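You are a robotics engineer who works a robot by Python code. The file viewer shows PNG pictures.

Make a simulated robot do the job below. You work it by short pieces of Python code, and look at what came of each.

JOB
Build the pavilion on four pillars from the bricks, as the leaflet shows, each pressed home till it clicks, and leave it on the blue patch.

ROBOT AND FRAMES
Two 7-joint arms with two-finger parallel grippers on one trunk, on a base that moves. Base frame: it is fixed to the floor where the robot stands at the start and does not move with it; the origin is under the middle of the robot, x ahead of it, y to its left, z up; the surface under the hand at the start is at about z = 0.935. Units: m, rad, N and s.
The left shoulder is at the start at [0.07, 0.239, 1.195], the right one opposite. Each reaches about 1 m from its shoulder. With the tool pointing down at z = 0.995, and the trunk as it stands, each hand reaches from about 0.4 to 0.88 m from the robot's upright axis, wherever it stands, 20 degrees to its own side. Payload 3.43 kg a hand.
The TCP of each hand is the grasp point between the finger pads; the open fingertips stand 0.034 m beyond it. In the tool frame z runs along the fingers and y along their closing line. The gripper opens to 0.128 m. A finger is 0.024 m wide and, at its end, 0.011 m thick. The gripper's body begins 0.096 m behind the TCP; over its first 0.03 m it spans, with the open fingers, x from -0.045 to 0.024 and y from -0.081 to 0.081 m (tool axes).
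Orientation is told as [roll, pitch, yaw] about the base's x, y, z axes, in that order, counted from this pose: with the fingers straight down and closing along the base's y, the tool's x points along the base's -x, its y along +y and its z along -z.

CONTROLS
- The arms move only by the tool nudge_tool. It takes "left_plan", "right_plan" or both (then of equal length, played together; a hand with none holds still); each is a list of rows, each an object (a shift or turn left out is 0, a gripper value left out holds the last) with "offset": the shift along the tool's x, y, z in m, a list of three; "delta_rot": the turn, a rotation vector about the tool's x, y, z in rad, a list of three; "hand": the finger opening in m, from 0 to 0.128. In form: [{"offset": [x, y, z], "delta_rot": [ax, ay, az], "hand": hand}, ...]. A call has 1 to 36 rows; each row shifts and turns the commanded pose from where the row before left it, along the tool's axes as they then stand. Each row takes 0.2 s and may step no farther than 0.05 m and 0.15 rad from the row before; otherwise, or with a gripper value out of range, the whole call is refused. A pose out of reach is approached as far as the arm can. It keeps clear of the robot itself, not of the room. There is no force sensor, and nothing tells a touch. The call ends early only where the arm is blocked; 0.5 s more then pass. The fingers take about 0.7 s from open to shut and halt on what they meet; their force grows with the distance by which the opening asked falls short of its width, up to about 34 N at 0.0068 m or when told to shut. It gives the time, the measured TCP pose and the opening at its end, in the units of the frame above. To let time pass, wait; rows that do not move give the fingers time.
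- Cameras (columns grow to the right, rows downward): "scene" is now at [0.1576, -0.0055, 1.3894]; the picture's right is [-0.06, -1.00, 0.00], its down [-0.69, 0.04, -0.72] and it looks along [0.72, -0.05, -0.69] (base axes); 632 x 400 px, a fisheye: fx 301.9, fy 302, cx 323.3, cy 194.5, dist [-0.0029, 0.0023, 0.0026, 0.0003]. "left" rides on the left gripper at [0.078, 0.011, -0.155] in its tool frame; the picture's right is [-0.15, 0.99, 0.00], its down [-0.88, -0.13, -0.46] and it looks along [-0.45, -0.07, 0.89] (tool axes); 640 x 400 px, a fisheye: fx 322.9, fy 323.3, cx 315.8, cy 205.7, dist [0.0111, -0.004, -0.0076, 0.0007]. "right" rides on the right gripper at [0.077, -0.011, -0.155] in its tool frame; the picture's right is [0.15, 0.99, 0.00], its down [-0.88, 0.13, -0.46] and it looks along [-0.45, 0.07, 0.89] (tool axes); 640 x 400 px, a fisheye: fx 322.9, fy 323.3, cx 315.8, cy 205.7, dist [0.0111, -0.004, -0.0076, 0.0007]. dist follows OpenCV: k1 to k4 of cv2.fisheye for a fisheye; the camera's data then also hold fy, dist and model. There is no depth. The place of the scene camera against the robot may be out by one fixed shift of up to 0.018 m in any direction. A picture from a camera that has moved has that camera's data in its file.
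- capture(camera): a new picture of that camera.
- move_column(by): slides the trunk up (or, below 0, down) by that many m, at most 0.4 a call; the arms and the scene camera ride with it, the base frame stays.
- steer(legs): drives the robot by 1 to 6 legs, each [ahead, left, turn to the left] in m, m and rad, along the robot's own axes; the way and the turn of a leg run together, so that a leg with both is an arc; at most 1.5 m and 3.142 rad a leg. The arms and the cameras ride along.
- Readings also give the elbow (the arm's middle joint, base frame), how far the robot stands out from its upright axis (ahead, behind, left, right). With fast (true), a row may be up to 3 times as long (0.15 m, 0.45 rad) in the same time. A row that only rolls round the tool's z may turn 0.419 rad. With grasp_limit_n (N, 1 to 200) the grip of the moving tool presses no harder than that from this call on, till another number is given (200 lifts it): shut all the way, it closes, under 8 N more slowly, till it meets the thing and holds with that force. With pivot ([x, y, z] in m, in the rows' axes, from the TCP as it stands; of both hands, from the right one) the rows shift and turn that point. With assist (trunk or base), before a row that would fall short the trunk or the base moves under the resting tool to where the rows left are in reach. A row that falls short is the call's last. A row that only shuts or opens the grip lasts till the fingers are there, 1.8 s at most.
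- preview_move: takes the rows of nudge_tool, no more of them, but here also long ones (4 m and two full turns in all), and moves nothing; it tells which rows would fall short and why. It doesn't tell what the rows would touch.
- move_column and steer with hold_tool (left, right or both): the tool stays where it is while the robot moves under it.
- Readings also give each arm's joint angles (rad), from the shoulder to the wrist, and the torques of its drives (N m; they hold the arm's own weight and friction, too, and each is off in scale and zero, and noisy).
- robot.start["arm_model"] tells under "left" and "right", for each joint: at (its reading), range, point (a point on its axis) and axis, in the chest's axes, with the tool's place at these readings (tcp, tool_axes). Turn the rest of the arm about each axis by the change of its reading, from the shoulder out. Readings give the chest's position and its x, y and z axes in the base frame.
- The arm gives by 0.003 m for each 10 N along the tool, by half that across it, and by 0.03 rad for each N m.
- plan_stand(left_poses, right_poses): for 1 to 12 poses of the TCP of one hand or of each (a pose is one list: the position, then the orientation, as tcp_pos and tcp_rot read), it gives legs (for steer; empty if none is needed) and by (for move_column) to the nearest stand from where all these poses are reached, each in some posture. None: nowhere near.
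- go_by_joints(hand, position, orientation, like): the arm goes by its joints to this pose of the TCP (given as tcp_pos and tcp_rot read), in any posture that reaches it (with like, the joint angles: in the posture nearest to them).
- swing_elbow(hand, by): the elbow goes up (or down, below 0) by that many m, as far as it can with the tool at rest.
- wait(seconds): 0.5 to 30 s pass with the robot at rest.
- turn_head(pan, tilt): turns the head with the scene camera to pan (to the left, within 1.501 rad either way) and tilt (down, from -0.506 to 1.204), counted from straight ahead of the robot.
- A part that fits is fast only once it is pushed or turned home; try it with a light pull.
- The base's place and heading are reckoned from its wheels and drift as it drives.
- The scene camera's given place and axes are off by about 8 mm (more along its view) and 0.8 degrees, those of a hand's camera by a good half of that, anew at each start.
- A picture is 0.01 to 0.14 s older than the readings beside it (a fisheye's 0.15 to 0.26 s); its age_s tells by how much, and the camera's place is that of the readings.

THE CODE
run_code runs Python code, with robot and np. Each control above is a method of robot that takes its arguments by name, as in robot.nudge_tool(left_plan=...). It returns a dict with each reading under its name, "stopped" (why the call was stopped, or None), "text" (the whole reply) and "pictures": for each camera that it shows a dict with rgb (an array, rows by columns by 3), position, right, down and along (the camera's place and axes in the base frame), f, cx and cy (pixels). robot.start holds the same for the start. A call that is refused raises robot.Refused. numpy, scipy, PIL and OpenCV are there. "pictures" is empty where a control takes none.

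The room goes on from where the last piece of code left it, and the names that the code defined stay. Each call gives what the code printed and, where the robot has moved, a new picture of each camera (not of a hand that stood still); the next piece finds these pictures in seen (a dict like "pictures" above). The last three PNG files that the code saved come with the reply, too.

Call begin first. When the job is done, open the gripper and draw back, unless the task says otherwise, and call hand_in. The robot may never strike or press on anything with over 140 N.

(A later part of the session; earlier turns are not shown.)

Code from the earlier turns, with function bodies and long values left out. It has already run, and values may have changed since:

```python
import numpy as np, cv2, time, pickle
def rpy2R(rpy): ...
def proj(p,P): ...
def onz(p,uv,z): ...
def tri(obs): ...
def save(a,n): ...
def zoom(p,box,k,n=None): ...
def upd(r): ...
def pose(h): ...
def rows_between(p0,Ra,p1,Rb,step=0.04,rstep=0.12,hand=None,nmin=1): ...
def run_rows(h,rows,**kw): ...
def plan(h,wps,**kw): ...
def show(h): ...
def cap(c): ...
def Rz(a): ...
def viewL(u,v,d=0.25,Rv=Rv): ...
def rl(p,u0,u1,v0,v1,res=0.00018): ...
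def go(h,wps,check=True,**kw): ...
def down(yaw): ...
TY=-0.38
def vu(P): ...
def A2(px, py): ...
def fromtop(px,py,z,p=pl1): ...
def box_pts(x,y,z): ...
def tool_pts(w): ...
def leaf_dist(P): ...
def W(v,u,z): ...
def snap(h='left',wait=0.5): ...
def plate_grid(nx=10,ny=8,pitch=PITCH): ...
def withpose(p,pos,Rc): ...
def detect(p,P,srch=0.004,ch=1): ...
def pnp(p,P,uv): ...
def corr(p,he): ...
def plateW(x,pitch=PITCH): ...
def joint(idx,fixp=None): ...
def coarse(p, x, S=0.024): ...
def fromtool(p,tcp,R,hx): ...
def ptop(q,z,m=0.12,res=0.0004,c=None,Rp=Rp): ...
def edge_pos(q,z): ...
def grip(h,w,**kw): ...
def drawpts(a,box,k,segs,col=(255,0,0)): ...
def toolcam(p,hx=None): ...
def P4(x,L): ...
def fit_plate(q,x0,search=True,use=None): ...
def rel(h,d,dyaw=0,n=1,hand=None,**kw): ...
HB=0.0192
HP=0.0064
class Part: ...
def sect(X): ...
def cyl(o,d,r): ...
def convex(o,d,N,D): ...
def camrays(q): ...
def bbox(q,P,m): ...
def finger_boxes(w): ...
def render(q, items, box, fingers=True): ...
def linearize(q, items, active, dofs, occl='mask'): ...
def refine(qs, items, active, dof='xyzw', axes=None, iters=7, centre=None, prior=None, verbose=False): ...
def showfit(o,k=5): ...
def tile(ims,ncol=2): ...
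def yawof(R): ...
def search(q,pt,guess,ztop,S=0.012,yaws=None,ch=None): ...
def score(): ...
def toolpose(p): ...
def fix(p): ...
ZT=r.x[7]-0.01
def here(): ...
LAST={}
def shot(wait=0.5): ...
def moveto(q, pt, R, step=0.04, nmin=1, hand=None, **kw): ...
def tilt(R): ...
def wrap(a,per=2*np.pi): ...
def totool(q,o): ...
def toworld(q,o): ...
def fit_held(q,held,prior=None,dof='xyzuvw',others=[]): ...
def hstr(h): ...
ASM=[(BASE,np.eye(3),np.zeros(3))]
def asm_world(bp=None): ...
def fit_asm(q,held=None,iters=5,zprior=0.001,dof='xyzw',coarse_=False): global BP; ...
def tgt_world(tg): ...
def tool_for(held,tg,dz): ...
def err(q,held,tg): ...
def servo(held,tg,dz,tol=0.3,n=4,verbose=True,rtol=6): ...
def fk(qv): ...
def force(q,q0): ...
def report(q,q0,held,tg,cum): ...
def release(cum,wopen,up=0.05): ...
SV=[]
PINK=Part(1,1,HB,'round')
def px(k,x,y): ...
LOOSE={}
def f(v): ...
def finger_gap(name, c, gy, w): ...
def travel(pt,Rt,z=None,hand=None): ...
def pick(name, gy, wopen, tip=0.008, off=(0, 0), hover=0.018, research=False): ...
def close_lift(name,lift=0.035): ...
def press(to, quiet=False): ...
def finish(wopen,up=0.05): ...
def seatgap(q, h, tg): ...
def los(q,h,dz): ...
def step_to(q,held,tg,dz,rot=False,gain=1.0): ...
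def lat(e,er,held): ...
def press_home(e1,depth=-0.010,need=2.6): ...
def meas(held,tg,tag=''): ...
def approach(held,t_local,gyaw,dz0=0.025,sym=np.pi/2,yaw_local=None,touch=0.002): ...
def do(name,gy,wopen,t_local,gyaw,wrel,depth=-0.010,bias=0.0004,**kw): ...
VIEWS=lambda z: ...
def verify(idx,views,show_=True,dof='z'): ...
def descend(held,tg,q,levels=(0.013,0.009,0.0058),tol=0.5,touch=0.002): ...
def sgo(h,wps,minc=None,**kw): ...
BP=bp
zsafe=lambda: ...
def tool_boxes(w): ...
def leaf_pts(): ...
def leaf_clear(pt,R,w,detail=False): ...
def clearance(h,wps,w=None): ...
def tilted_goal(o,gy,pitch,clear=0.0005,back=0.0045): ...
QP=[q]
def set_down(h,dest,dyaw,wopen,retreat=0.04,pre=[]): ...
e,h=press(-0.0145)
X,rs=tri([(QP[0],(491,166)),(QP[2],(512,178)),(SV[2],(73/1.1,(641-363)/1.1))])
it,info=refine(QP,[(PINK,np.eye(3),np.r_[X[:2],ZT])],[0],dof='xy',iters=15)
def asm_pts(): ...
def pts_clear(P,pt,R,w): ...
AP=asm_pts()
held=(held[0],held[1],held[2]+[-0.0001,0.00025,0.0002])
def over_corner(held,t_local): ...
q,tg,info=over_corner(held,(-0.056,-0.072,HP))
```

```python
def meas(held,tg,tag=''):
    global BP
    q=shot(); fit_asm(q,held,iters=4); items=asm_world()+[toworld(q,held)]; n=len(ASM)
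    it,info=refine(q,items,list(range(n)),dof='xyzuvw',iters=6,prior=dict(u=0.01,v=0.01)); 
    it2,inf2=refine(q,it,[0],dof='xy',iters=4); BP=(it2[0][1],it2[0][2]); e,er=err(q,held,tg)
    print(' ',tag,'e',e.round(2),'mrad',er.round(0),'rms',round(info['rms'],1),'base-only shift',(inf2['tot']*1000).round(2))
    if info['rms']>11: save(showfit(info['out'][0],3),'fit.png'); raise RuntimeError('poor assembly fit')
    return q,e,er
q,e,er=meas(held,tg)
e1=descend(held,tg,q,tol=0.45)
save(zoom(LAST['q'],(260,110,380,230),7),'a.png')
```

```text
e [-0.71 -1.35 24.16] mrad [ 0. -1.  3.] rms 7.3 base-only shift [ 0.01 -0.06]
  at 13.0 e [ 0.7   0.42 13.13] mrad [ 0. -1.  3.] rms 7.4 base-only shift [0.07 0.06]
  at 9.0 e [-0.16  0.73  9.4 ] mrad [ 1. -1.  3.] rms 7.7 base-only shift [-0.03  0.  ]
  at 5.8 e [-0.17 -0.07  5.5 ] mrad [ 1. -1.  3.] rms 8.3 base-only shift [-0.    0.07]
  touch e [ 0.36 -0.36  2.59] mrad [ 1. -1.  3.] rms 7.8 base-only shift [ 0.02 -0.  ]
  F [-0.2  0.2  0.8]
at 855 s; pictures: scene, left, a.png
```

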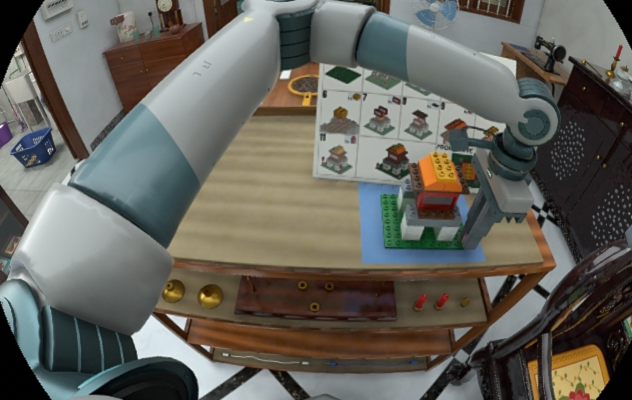

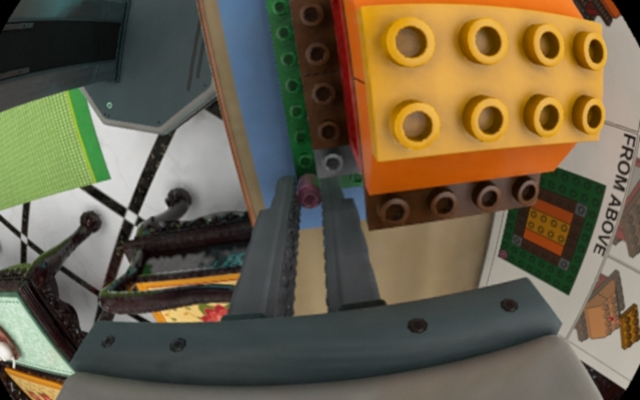

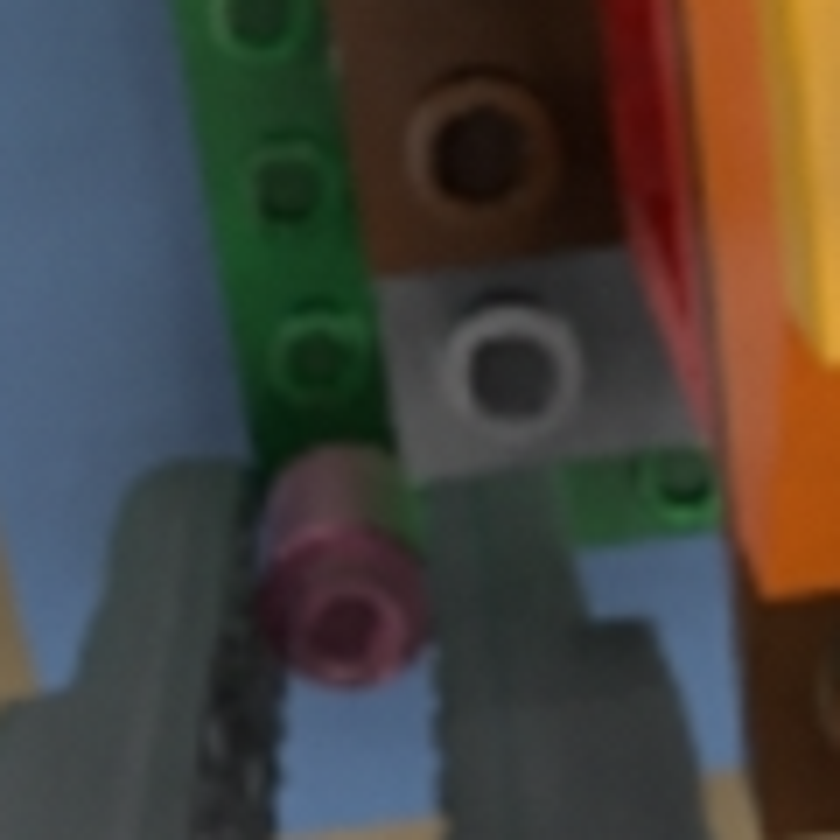

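```python
def press_p(to):
    d=LAST['cum']-to; rel('left',(0,0,-d),step=0.002); LAST['cum']=to
    q,e,er=meas(LAST['held'],LAST['tg'],'cmd %.1f'%(to*1000)); h,_=fit_held(q,LAST['held'],prior=dict(x=0.003,y=0.003,z=0.0001),dof='xyz')
    print('   F',force(q,LAST['q0']).round(1),'in hand',((h[2]-LAST['held'][2])*1000).round(2)); return e
for to in (-0.001,-0.004,-0.008): e=press_p(to)
```

```text
cmd -1.0 e [-0.13 -0.65  0.83] mrad [-2. -2.  5.] rms 8.4 base-only shift [-0.07  0.01]
   F [ 0.1 -0.8  4.3] in hand [ 0.11 -0.07  0.04]
  cmd -4.0 e [-0.09 -0.81 -1.76] mrad [1. 0. 5.] rms 7.8 base-only shift [0.04 0.01]
   F [-1.4  0.8  4.4] in hand [ 0.04 -0.1   0.02]
  cmd -8.0 e [-0.07 -0.74 -2.03] mrad [-0. -0.  5.] rms 8.2 base-only shift [-0.    0.01]
   F [-1.4 -0.1 10.8] in hand [ 0.12 -0.12  0.03]
at 858 s; pictures: scene, left
```

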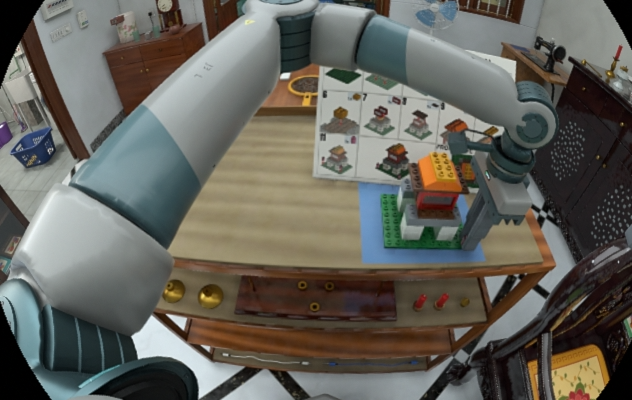

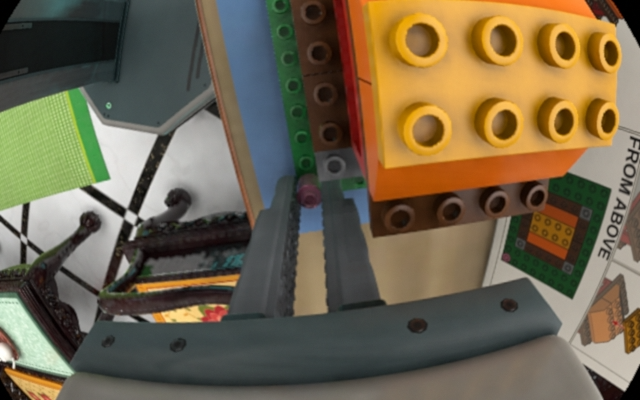

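```python
def top_press(t_top,force_mm=0.008,R=None):
    # fingers shut, tips centred over t_top (plate frame); assumes the hand is just above
    q=shot(); fit_asm(q,iters=6); Rg=BP[0]@down(-np.pi/2) if R is None else R
    P=BP[1]+BP[0]@np.array(t_top); moveto(q,P+[0,0,0.034+0.003],Rg,step=0.005)
    q0=shot(); fit_asm(q0,iters=4); h=lambda q:(BP[0].T@(q['pt']+q['Rt'][:,2]*0.034-BP[1])-np.array(t_top))*1000
    print('above',h(q0).round(2)); cum=h(q0)[2]/1000
    for to in (-0.0015,-force_mm/2-0.001,-force_mm):
        rel('left',(0,0,to-cum),step=0.002); cum=to; q=shot(); fit_asm(q,iters=4); print('cmd',to*1000,h(q).round(2),force(q,q0).round(1))
    rel('left',(0,0,-cum+0.006),step=0.003)
release(LAST['cum'],0.028,up=0.026); ASM.append((PINK,*LAST['tg']))
grip('left',0.0)
top_press((-0.056,-0.072,HP+HB+0.004))
```

```text
above [ 0.35 -0.37  1.92]
cmd -1.5 [ 0.93 -0.76  0.38] [-0.   0.4  0.6]
cmd -5.0 [ 0.68 -0.64 -0.16] [ 0.9 -0.2  5.5]
cmd -8.0 [ 0.86 -0.8  -0.26] [ 1.1  1.4 12.8]
at 868 s; pictures: scene, left
```

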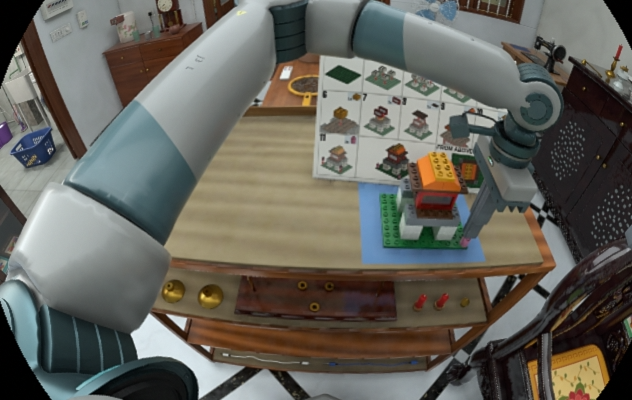

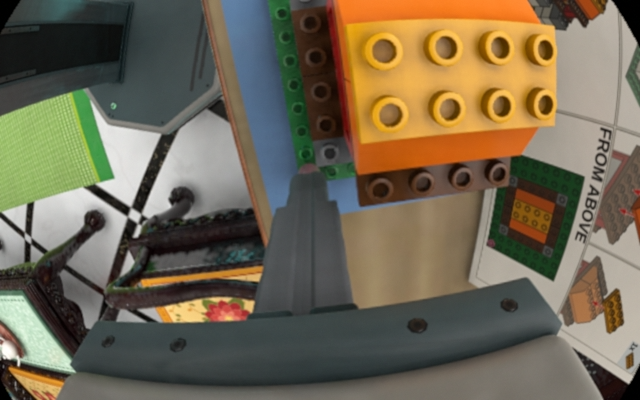

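```python
p,R=pose('left'); rel('left',(0,0,1.19-p[2]),step=0.015)
ex_=[W(v,u,z) for u in np.arange(0.1,0.8,0.01) for v in (0.922,0.935) for z in (ZT,ZT+0.015,ZT+0.03)]
ex_+=[W(v,0.18,z) for z in np.arange(ZT,1.2,0.01) for v in np.arange(0.65+(z-ZT)*0.575,0.83,0.01)]
LAST['extra']=np.array(ex_)
o=LOOSE['pink2']; gy=TY-np.pi/2
for pitch in (-0.3,-0.45,-0.6,-0.75):
    pt,R=tilted_goal(o,gy,pitch,clear=0.003,back=0.003); print(pitch,leaf_clear(pt,R,0.032,True))
pt,R=tilted_goal(o,gy,-0.6,clear=0.003,back=0.003)
wps=[(W(0.50,0.25,1.19),down(-1.9)),(W(0.64,0.45,1.12),down(-1.9)),(W(0.85,0.42,1.07),R),(pt-R[:,2]*0.05,R)]
print(clearance('left',wps,0.034))
r=sgo('left',wps,hand=0.034,minc=0.02); show('left')
q=shot(0.8); it,info=refine(q,[o],[0],dof='xy',iters=12); print(it[0][2]-o[2],info['rms']); o=it[0]; save(showfit(info['out'][0],5),'a.png')
```

```text
-0.3 [0.02  0.012 0.04  0.025 0.088 0.027 0.013]
-0.45 [0.02  0.011 0.041 0.025 0.09  0.034 0.019]
-0.6 [0.02  0.009 0.043 0.04  0.065 0.058 0.051]
-0.75 [0.02  0.008 0.056 0.057 0.038 0.081 0.085]
(np.float64(0.02352011055664241), np.float64(0.9885057179025226))
left t 877.7 [0.9137, -0.0723, 1.0222] [-0.001, -0.601, -1.953] w 0.034 q [1.587, 0.815, -1.52, 1.037, 2.054, -1.295, -1.031] elb [0.7462, 0.3154, 1.2006] chest [0.1035, 0.1938, 1.1933]
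[ 0.0004 -0.0009  0.    ] 5.725998997512999
at 879 s; pictures: scene, left, a.png
```

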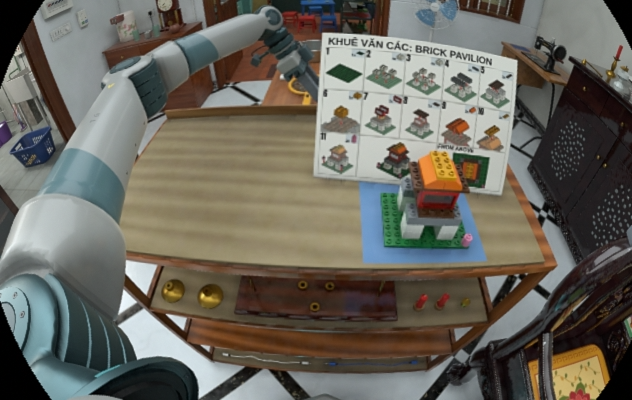

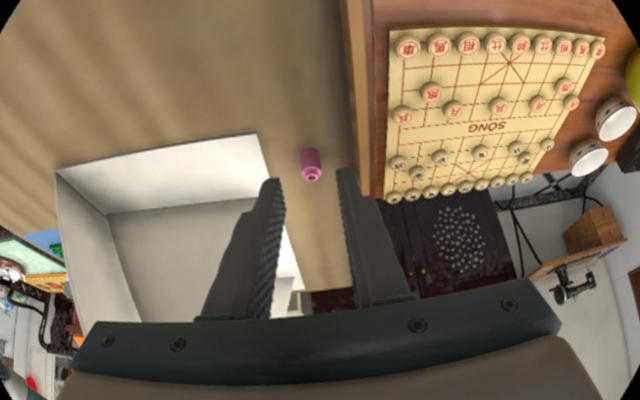

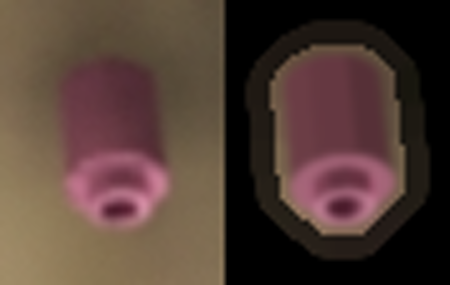

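```python
print('rail',[vu(onz(q,uv,ZT)[0]) for uv in ((340,10),(350,140))],'base',[vu(onz(q,uv,ZT+0.002)[0]) for uv in ((257,133),(270,180))],vu(o[2]))
pt,R=tilted_goal(o,gy,-0.6,clear=0.003,back=0.003)
moveto(q,pt-R[:,2]*0.022,R,step=0.01,hand=0.031); q=shot(); it,info=refine(q,[o],[0],dof='xy',iters=8); o=it[0]; print(o[2],q['Rt'].T@(o[2]-q['pt']))
pt,R=tilted_goal(o,gy,-0.6,clear=0.003,back=0.003); moveto(q,pt,R,step=0.006)
for i in range(2):
    q=shot(); it,info=refine(q,[o],[0],dof='xy',iters=8); o=it[0]; pt,R=tilted_goal(o,gy,-0.6,clear=0.003,back=0.003); d=(pt-q['pt'])*1000; print(d,info['rms'])
    if np.abs(d).max()<1.0: break
    if i==0: moveto(q,q['pt']+d*0.0007,q['Rt'])
h0=totool(q,o); grip('left',0.0); rel('left',(0,0,0.012),step=0.004); q=shot()
h,info=fit_held(q,h0,prior=dict(x=0.003,y=0.003,z=0.001),dof='xyz'); print(q['w'],hstr(h0),hstr(h),info['rms']); save(showfit(info['out'][0],5),'a.png')
```

```text
rail [array([0.9071, 0.3443]), array([0.9074, 0.2357])] base [array([0.8417, 0.2611]), array([0.8367, 0.2009])] [0.8747 0.2271]
[ 0.897  -0.1121  0.9442] [0.0095 0.0001 0.0607]
[-0.4077 -0.7008  0.3995] 3.873515367149343
0.0145 held t(mm) [ 7.13 -0.38 40.49] rpy [ 0.5686 -0.2048  1.8878] held t(mm) [ 6.09  0.03 42.24] rpy [ 0.5686 -0.2048  1.8878] 3.9842901386723524
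at 885 s; pictures: scene, left, a.png
```

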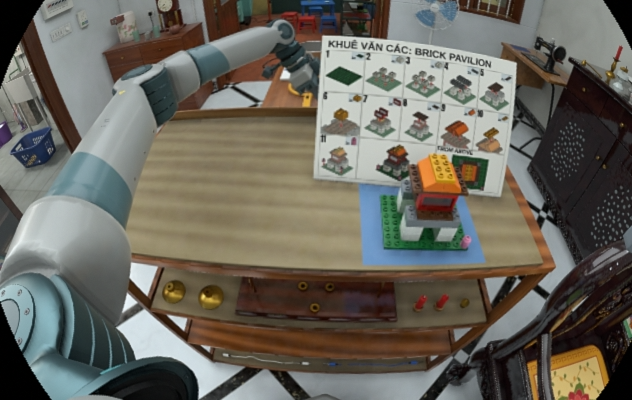

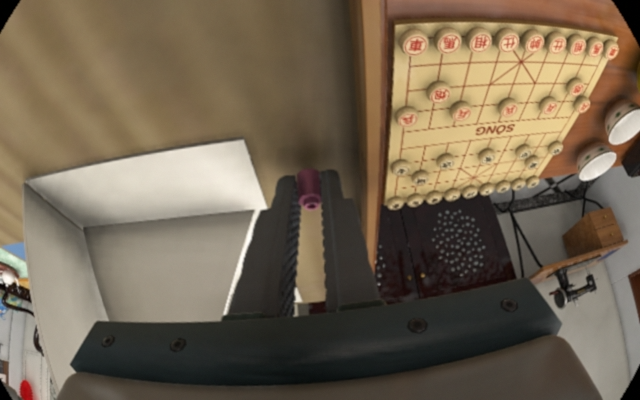

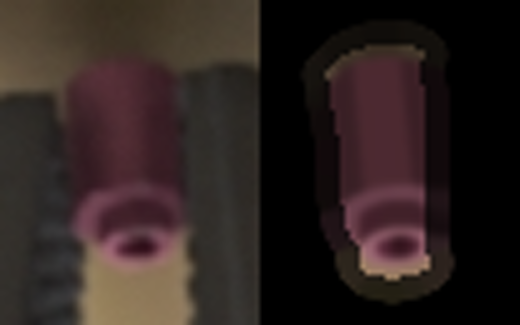

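```python
h=los(q,h,h0[2][2]-h[2][2]); print(hstr(h))
p,R=pose('left'); LAST['minc']=0.008
r=sgo('left',[(p+W(-0.002,0.03,0.025),R),(p+W(-0.01,0.16,0.03),R)],step=0.015); assert r is not None; LAST['minc']=0.02
q=shot(); Rn=q['Rt']; ptn=W(0.68,0.45,ZT+0.012)-Rn@h[2]
r=sgo('left',[(ptn,Rn)],step=0.025); q0=shot(0.8)
h2,info=fit_held(q0,h,prior=dict(x=0.003,y=0.003,z=0.0001),dof='xyz'); print(hstr(h2),toworld(q0,h2)[2],toworld(q0,h2)[1][:,2])
cum=toworld(q0,h2)[2][2]-ZT
for to in (0.003,0.001,-0.0005,-0.002):
    rel('left',(0,0,to-cum),step=0.002); cum=to; q=shot(); F=force(q,q0); print(to,(toworld(q,h2)[2][2]-ZT)*1000,F.round(1))
    if F[2]>2.2: break
```

```text
held t(mm) [ 6.91  0.17 40.49] rpy [ 0.5686 -0.2048  1.8878]
held t(mm) [ 6.88  0.2  40.52] rpy [ 0.5686 -0.2048  1.8878] [0.7973 0.17   0.9572] [ 0.0004 -0.0006  1.    ]
0.003 2.6390457526872524 [ 0.  -0.3  0.3]
0.001 0.9056623845209444 [-0.4  0.2  0.3]
-0.0005 -0.8263710467096841 [ 0.3 -0.7  1.1]
-0.002 -0.9491456274289822 [-0.8  0.1  2. ]
at 896 s; pictures: scene, left
```

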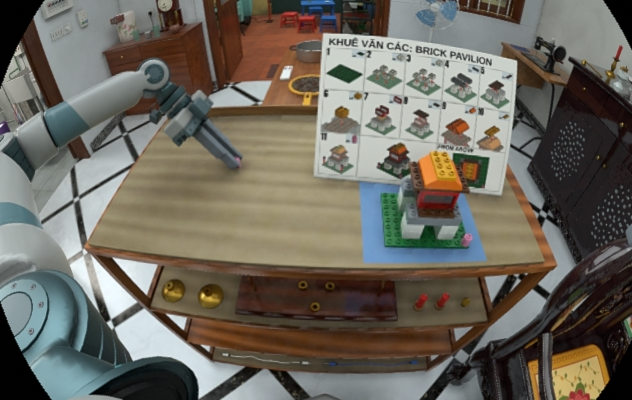

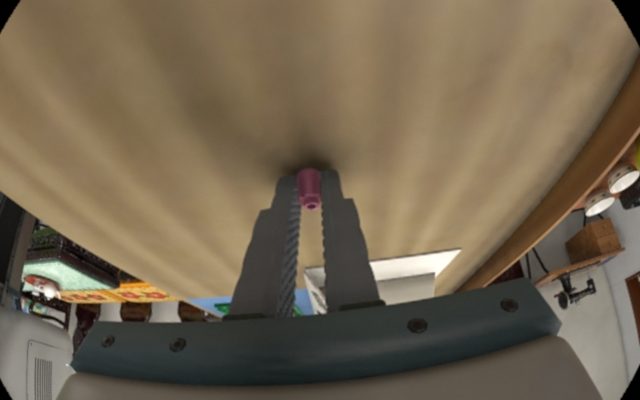

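```python
o=(PINK,np.eye(3),np.r_[toworld(q,h2)[2][:2],ZT])
rel('left',(0,0,0.0007)); grip('left',0.04); p,R=pose('left'); sgo('left',[(p-R[:,2]*0.03+[0,0,0.02],R)],step=0.01)
q=shot(); it,info=refine(q,[o],[0],dof='xy',iters=10); print(it[0][2]-o[2],info['rms']); LOOSE['pink2']=it[0]; assert info['rms']<8
LAST['zs']=1.03
info=pick('pink2',-1.6,0.036,tip=0.009); q=LAST['pickq']
it,info=refine(q,[(PINK,np.eye(3),np.r_[LOOSE['pink2'][2][:2],ZT])],[0],dof='xy',iters=8); print('with z on the table',hstr(totool(q,it[0])),'free',hstr(LAST['held0'])); LAST['held0']=totool(q,it[0])
held,info=close_lift('pink2'); LAST['zs']=None
```

```text
[-0.0005 -0.0007  0.    ] 3.996532970514205
finger gap (9, '')
seen [798.9 168.3 943.1] 0.0 rms 5.7 moved [ 0.5  0.3 -1.2]
at grasp [ 0.3 -1.2 -2.7] [ 3. -1.  1.] rms 6.3
at grasp [0.2 0.1 0.7] [-8. -1. -1.] rms 5.7
at grasp [ 0.   0.2 -0.2] [ 4.  5. -0.] rms 6.0
with z on the table held t(mm) [ 0.64 -0.13 42.52] rpy [0.0038 0.0051 1.5997] free held t(mm) [ 0.34 -0.19 43.19] rpy [0.0038 0.0051 1.5997]
w 0.0141 before: held t(mm) [ 0.64 -0.13 42.52] rpy [0.0038 0.0051 1.5997] | after: held t(mm) [ 0.44  0.04 42.6 ] rpy [0.0038 0.0051 1.5997] rms 6.4 | free: held t(mm) [-1.72 -0.22 47.43] rpy [0.0038 0.0051 1.5997]
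at 908 s; pictures: scene, left
```

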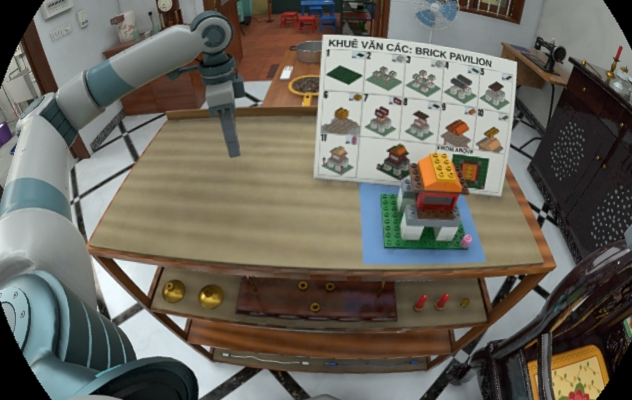

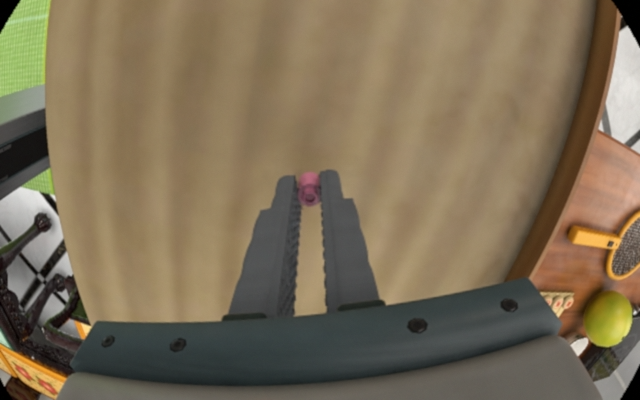

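```python
held=los(LAST['q'],(held[0],held[1],held[2]+[0,0.00015,0]),-0.0005)
q,tg,info=over_corner(held,(-0.056,0.072,HP))
q,e,er=meas(held,tg)
e1=descend(held,tg,q,tol=0.45)
save(zoom(LAST['q'],(250,120,370,240),6),'a.png')
```

```text
high (array([ -0.6682,  -0.8347, 167.9653]), array([2.0628, 3.124 , 2.6696])) 7.561385086791482
mid (array([ 0.0216,  1.7613, 91.2107]), array([ 3.9843, -3.8801, -1.2571])) 7.692158653132028
low (array([ 0.0281, -1.4361, 25.5303]), array([-1.7348, -3.5447, -0.4844])) 7.6287819726230275
in hand change [-0.0137 -0.2423 -0.0089]
   e [ 0.08 -1.42 25.7 ] mrad [-4. -4. -0.] rms 7.5 base-only shift [-0.07  0.12]
  at 13.0 e [-0.39  0.49 12.33] mrad [-9.  2. -1.] rms 8.0 base-only shift [-0.04  0.08]
  at 9.0 e [0.03 0.36 9.17] mrad [ 1.  2. -1.] rms 8.5 base-only shift [-0.05  0.07]
  at 5.8 e [0.11 0.02 5.21] mrad [ 3.  2. -0.] rms 7.5 base-only shift [-0.03  0.07]
  touch e [ 0.03 -0.2   2.74] mrad [ 2.  1. -1.] rms 7.1 base-only shift [-0.02  0.07]
  F [ 0.2 -0.   0.8]
at 923 s; pictures: scene, left, a.png
```

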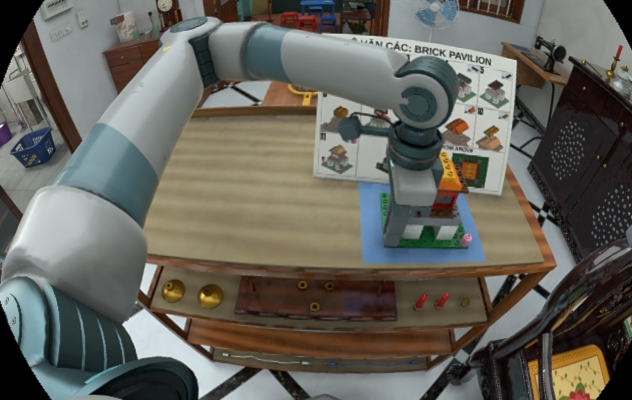

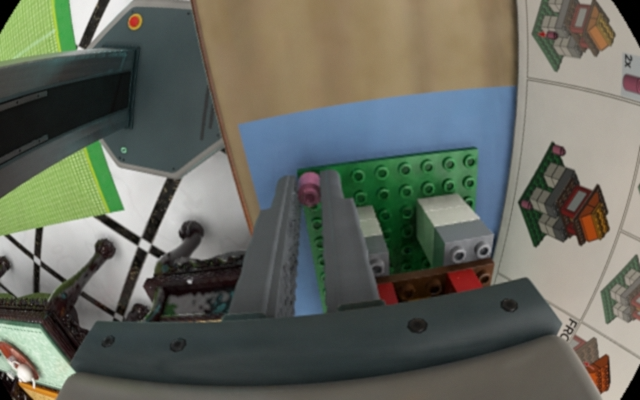

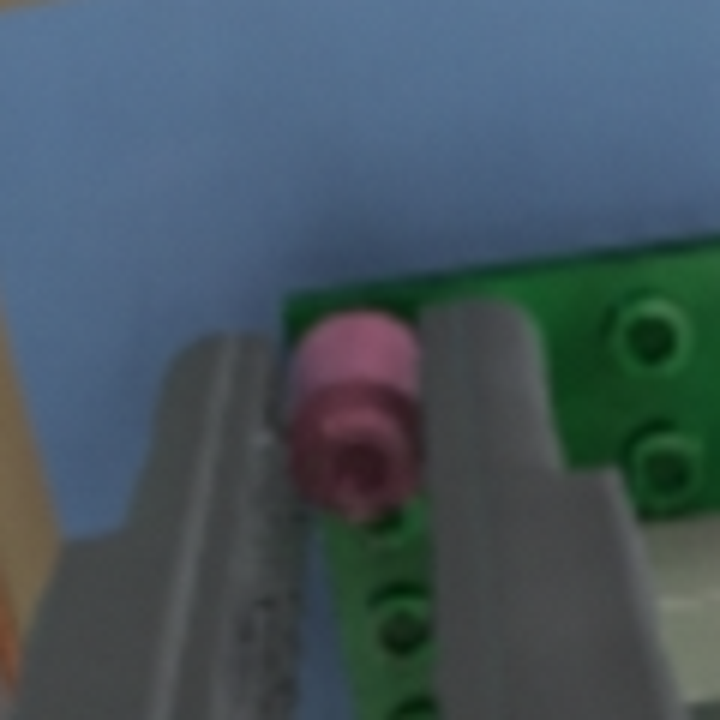

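```python
for to in (-0.001,-0.004,-0.008): e=press_p(to)
assert e[2]<0.7
release(LAST['cum'],0.028,up=0.026); ASM.append((PINK,*LAST['tg']))
grip('left',0.0)
top_press((-0.056,0.072,HP+HB+0.004))
p,R=pose('left'); rel('left',(0,0,1.19-p[2]),step=0.015)
```

```text
cmd -1.0 e [ 0.02 -0.32  0.34] mrad [ 3. -0.  1.] rms 7.3 base-only shift [-0.05  0.07]
   F [0.6 0.6 4.6] in hand [0.03 0.03 0.01]
  cmd -4.0 e [ 0.09 -0.33 -0.64] mrad [ 3.  1. -0.] rms 8.1 base-only shift [-0.06  0.08]
   F [-1.2  0.9  8.5] in hand [-0.01  0.12 -0.01]
  cmd -8.0 e [ 0.07 -0.3  -0.78] mrad [ 3. -2.  1.] rms 8.1 base-only shift [-0.06  0.08]
   F [ 0.   2.3 17.8] in hand [-0.05  0.    0.01]
above [0.36 0.38 2.59]
cmd -1.5 [-0.24 -0.23 -0.38] [ 0.3  0.3 -0.1]
cmd -5.0 [-0.3  -0.27 -0.34] [0.7 1.3 8.8]
cmd -8.0 [-0.3  -0.25 -0.61] [ 0.8  0.5 16.1]
at 940 s; pictures: scene, left
```

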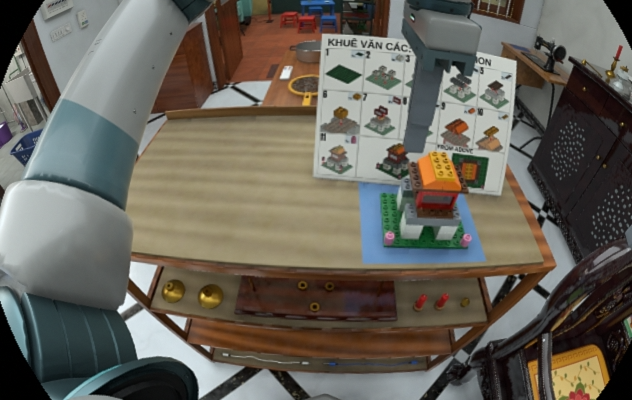

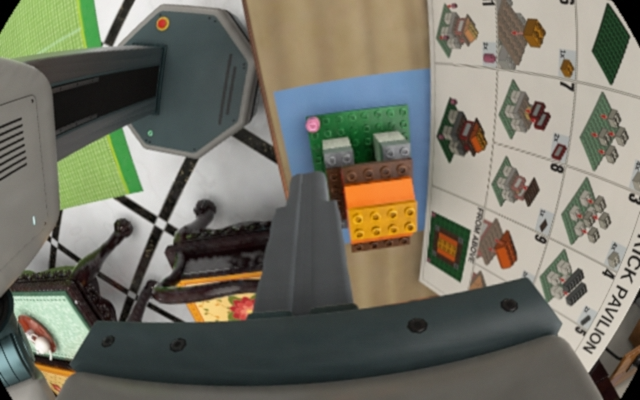

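```python
AP=asm_pts()
views=[(0.47,0.058,1.16,[0,-0.45,TY]),(0.47,0.21,1.16,[0,-0.6,TY-1.0]),(0.48,0.21,1.06,[0,-0.75,TY-1.1])]
for v,u,z,rpy in views: print(pts_clear(AP,W(v,u,z),rpy2R(rpy),0.128).min(),round(leaf_clear(W(v,u,z),rpy2R(rpy),0.128),3))
FV=[]
for v,u,z,rpy in views:
    if sgo('left',[(W(v,u,z),rpy2R(rpy))],hand=0.128) is None: continue
    q=shot(0.8); info=fit_asm(q,iters=8); FV.append((q,BP,info))
names=['base']+['w1']*4+['w2']*4+['beam']*2+['floor']*2+['yellow']+['window']*2+['roof']+['slope']*2+['ridge']+['pink']*2
for k in range(1,len(ASM)):
    out=[]
    for q,bp,_ in FV:
        it,inf=refine(q,asm_world(bp),[k],dof='z',iters=4)
        out.append('   -   ' if inf is None or inf['sd'][0]>0.00012 else '%+.2f(%.2f)'%(inf['tot'][0]*1000,inf['sd'][0]*1000))
    print(k,names[k],(ASM[k][2]*1000).round(1),*out)
ims=[]
for q,bp,info in FV:
    x0,y0,x1,y1=info['out'][0]['box']; ims.append(zoom(q,(max(0,x0-35),max(0,y0-35),x1+35,y1+20),2.2)[::-1,::-1])
save(tile(ims,3),'a.png')
```

```text
0.048 0.212
0.112 0.179
0.074 0.12
PREVIEW: left hand would fall short: row 7, 8, 9 (row 7: joint 4 at its end (1 is at the shoulder); short by 0.008 m and 0.052 rad; the last pose is in reach with the trunk moved by -0.05 m; with assist the robot looks for a place from which the rows are in reach)
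PREVIEW: left hand would fall short: row 5, 6, 7, 8, 9, 10 (row 5: joint 4 at its end (1 is at the shoulder); short by 0.006 m and 0.035 rad; the last pose is in reach with the trunk moved by -0.2 m; with assist the robot looks for a place from which the rows are in reach)
1 w1 [32.  32.   6.4]    -   
2 w1 [ 32.  -32.    6.4]    -   
3 w1 [-32.  -32.    6.4]    -   
4 w1 [-32.   32.    6.4]    -   
5 w2 [32.  32.  25.6]    -   
6 w2 [ 32.  -32.   25.6]    -   
7 w2 [-32.  -32.   25.6]    -   
8 w2 [-32.   32.   25.6]    -   
9 beam [32.   0.  44.8]    -   
10 beam [-32.    0.   44.8] +0.08(0.06)
11 floor [  0. -16.  64.]    -   
12 floor [ 0. 16. 64.]    -   
13 yellow [ 0.   0.  70.4]    -   
14 window [24.   0.  70.4]    -   
15 window [-24.    0.   70.4]    -   
16 roof [  0.    0.  108.8] -0.05(0.03)
17 slope [  0.  -16.  115.2] -0.01(0.04)
18 slope [  0.   16.  115.2] -0.12(0.04)
19 ridge [  0.    0.  134.4] -0.04(0.02)
20 pink [-56.  -72.    6.4]    -   
21 pink [-56.   72.    6.4] -0.15(0.11)
at 944 s; pictures: scene, left, a.png
```

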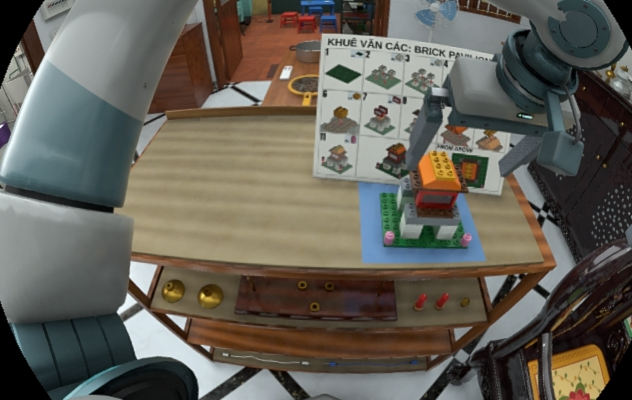

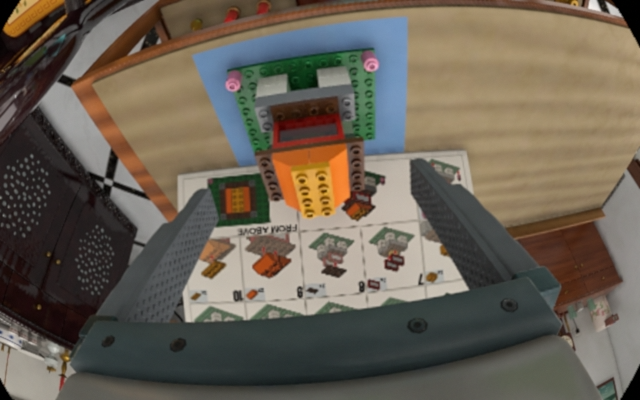

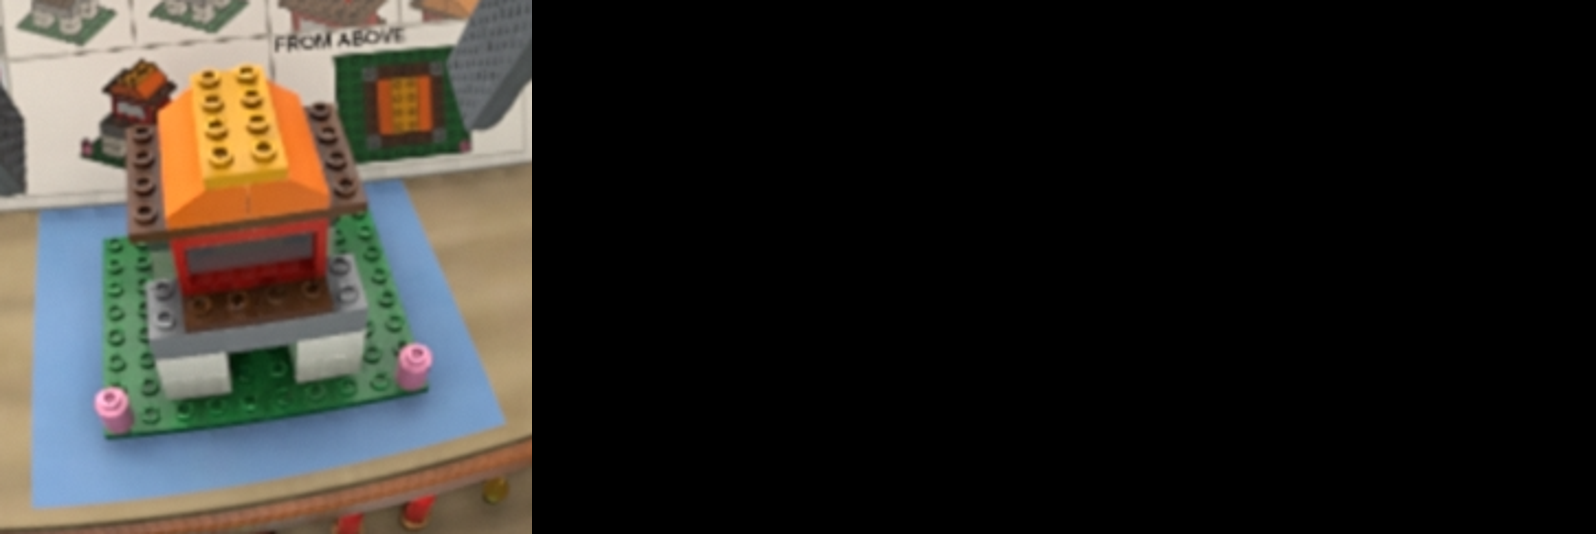

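```python
wps=[(W(0.50,0.12,1.19),down(-1.2)),(W(0.53,0.17,1.13),rpy2R([0,-0.5,TY-1.7])),(W(0.53,0.15,1.09),rpy2R([0,-0.55,TY-1.7]))]
for p_,R_ in wps: print(pts_clear(AP,p_,R_,0.128).min(),round(leaf_clear(p_,R_,0.128),3))
r=sgo('left',wps[:2])
if r is not None:
    q=shot(0.8); info=fit_asm(q,iters=8); items=asm_world()
    for k in (9,10,12,14,15,16,18,19,20,21):
        it,inf=refine(q,items,[k],dof='z',iters=4)
        if inf: print(names[k],'%+.2f(%.2f)'%(inf['tot'][0]*1000,inf['sd'][0]*1000),end='; ')
    print(BP[1],yawof(BP[0])); save(zoom(q,(170,30,470,300),3.5)[::-1,::-1],'a.png')
sgo('left',[(W(0.56,0.30,1.19),down(-1.4)),(W(0.58,0.50,1.18),down(-0.7))],hand=0.128); show('left')
robot.wait(seconds=2); s=cap('scene'); save(zoom(s,(300,20,560,290),4),'b.png')
```

```text
0.074 0.173
0.053 0.106
0.012 0.086
beam +0.35(0.06); beam +0.29(0.07); floor -0.65(0.12); window +1.09(0.16); window +0.51(0.19); roof -0.11(0.04); slope +0.35(0.02); ridge -0.06(0.03); pink -0.50(0.10); [ 0.5282 -0.1495  0.9444] -0.38639571905147385
left t 953.1 [0.7211, 0.2501, 1.177] [-0.006, 0.002, -0.696] w 0.1281 q [2.126, 1.354, -1.55, 2.033, 1.957, -2.005, 0.829] elb [0.6739, 0.5514, 1.2601] chest [0.1026, 0.1966, 1.1923]
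at 955 s; pictures: scene, left, a.png, b.png
```

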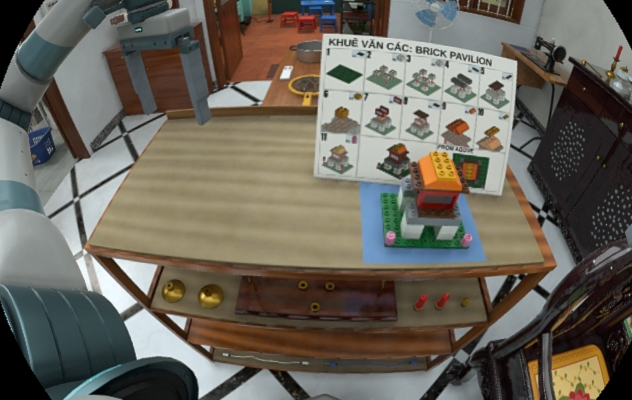

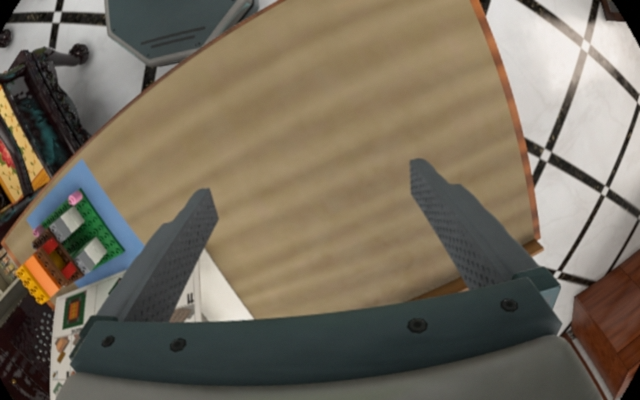

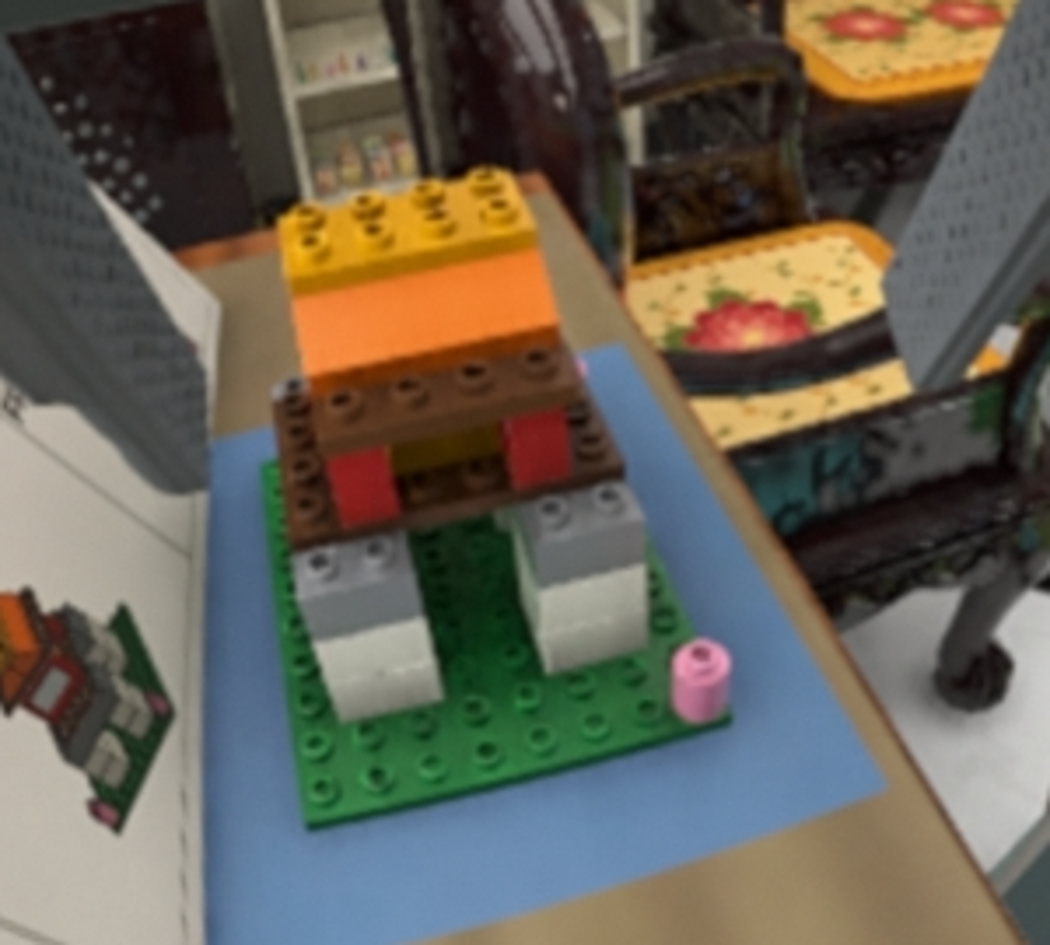

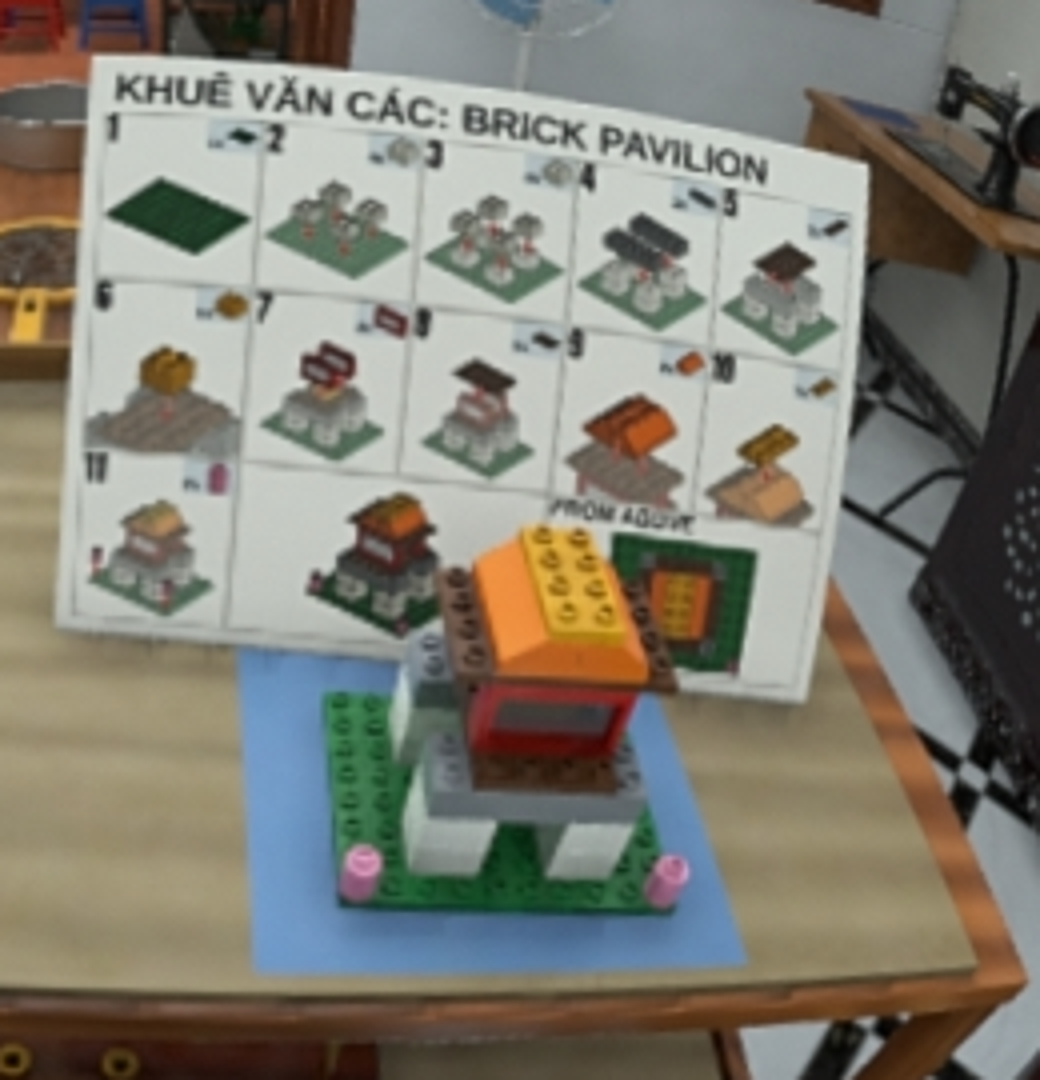

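Request:
hand_in()

```text
Handed in.
```

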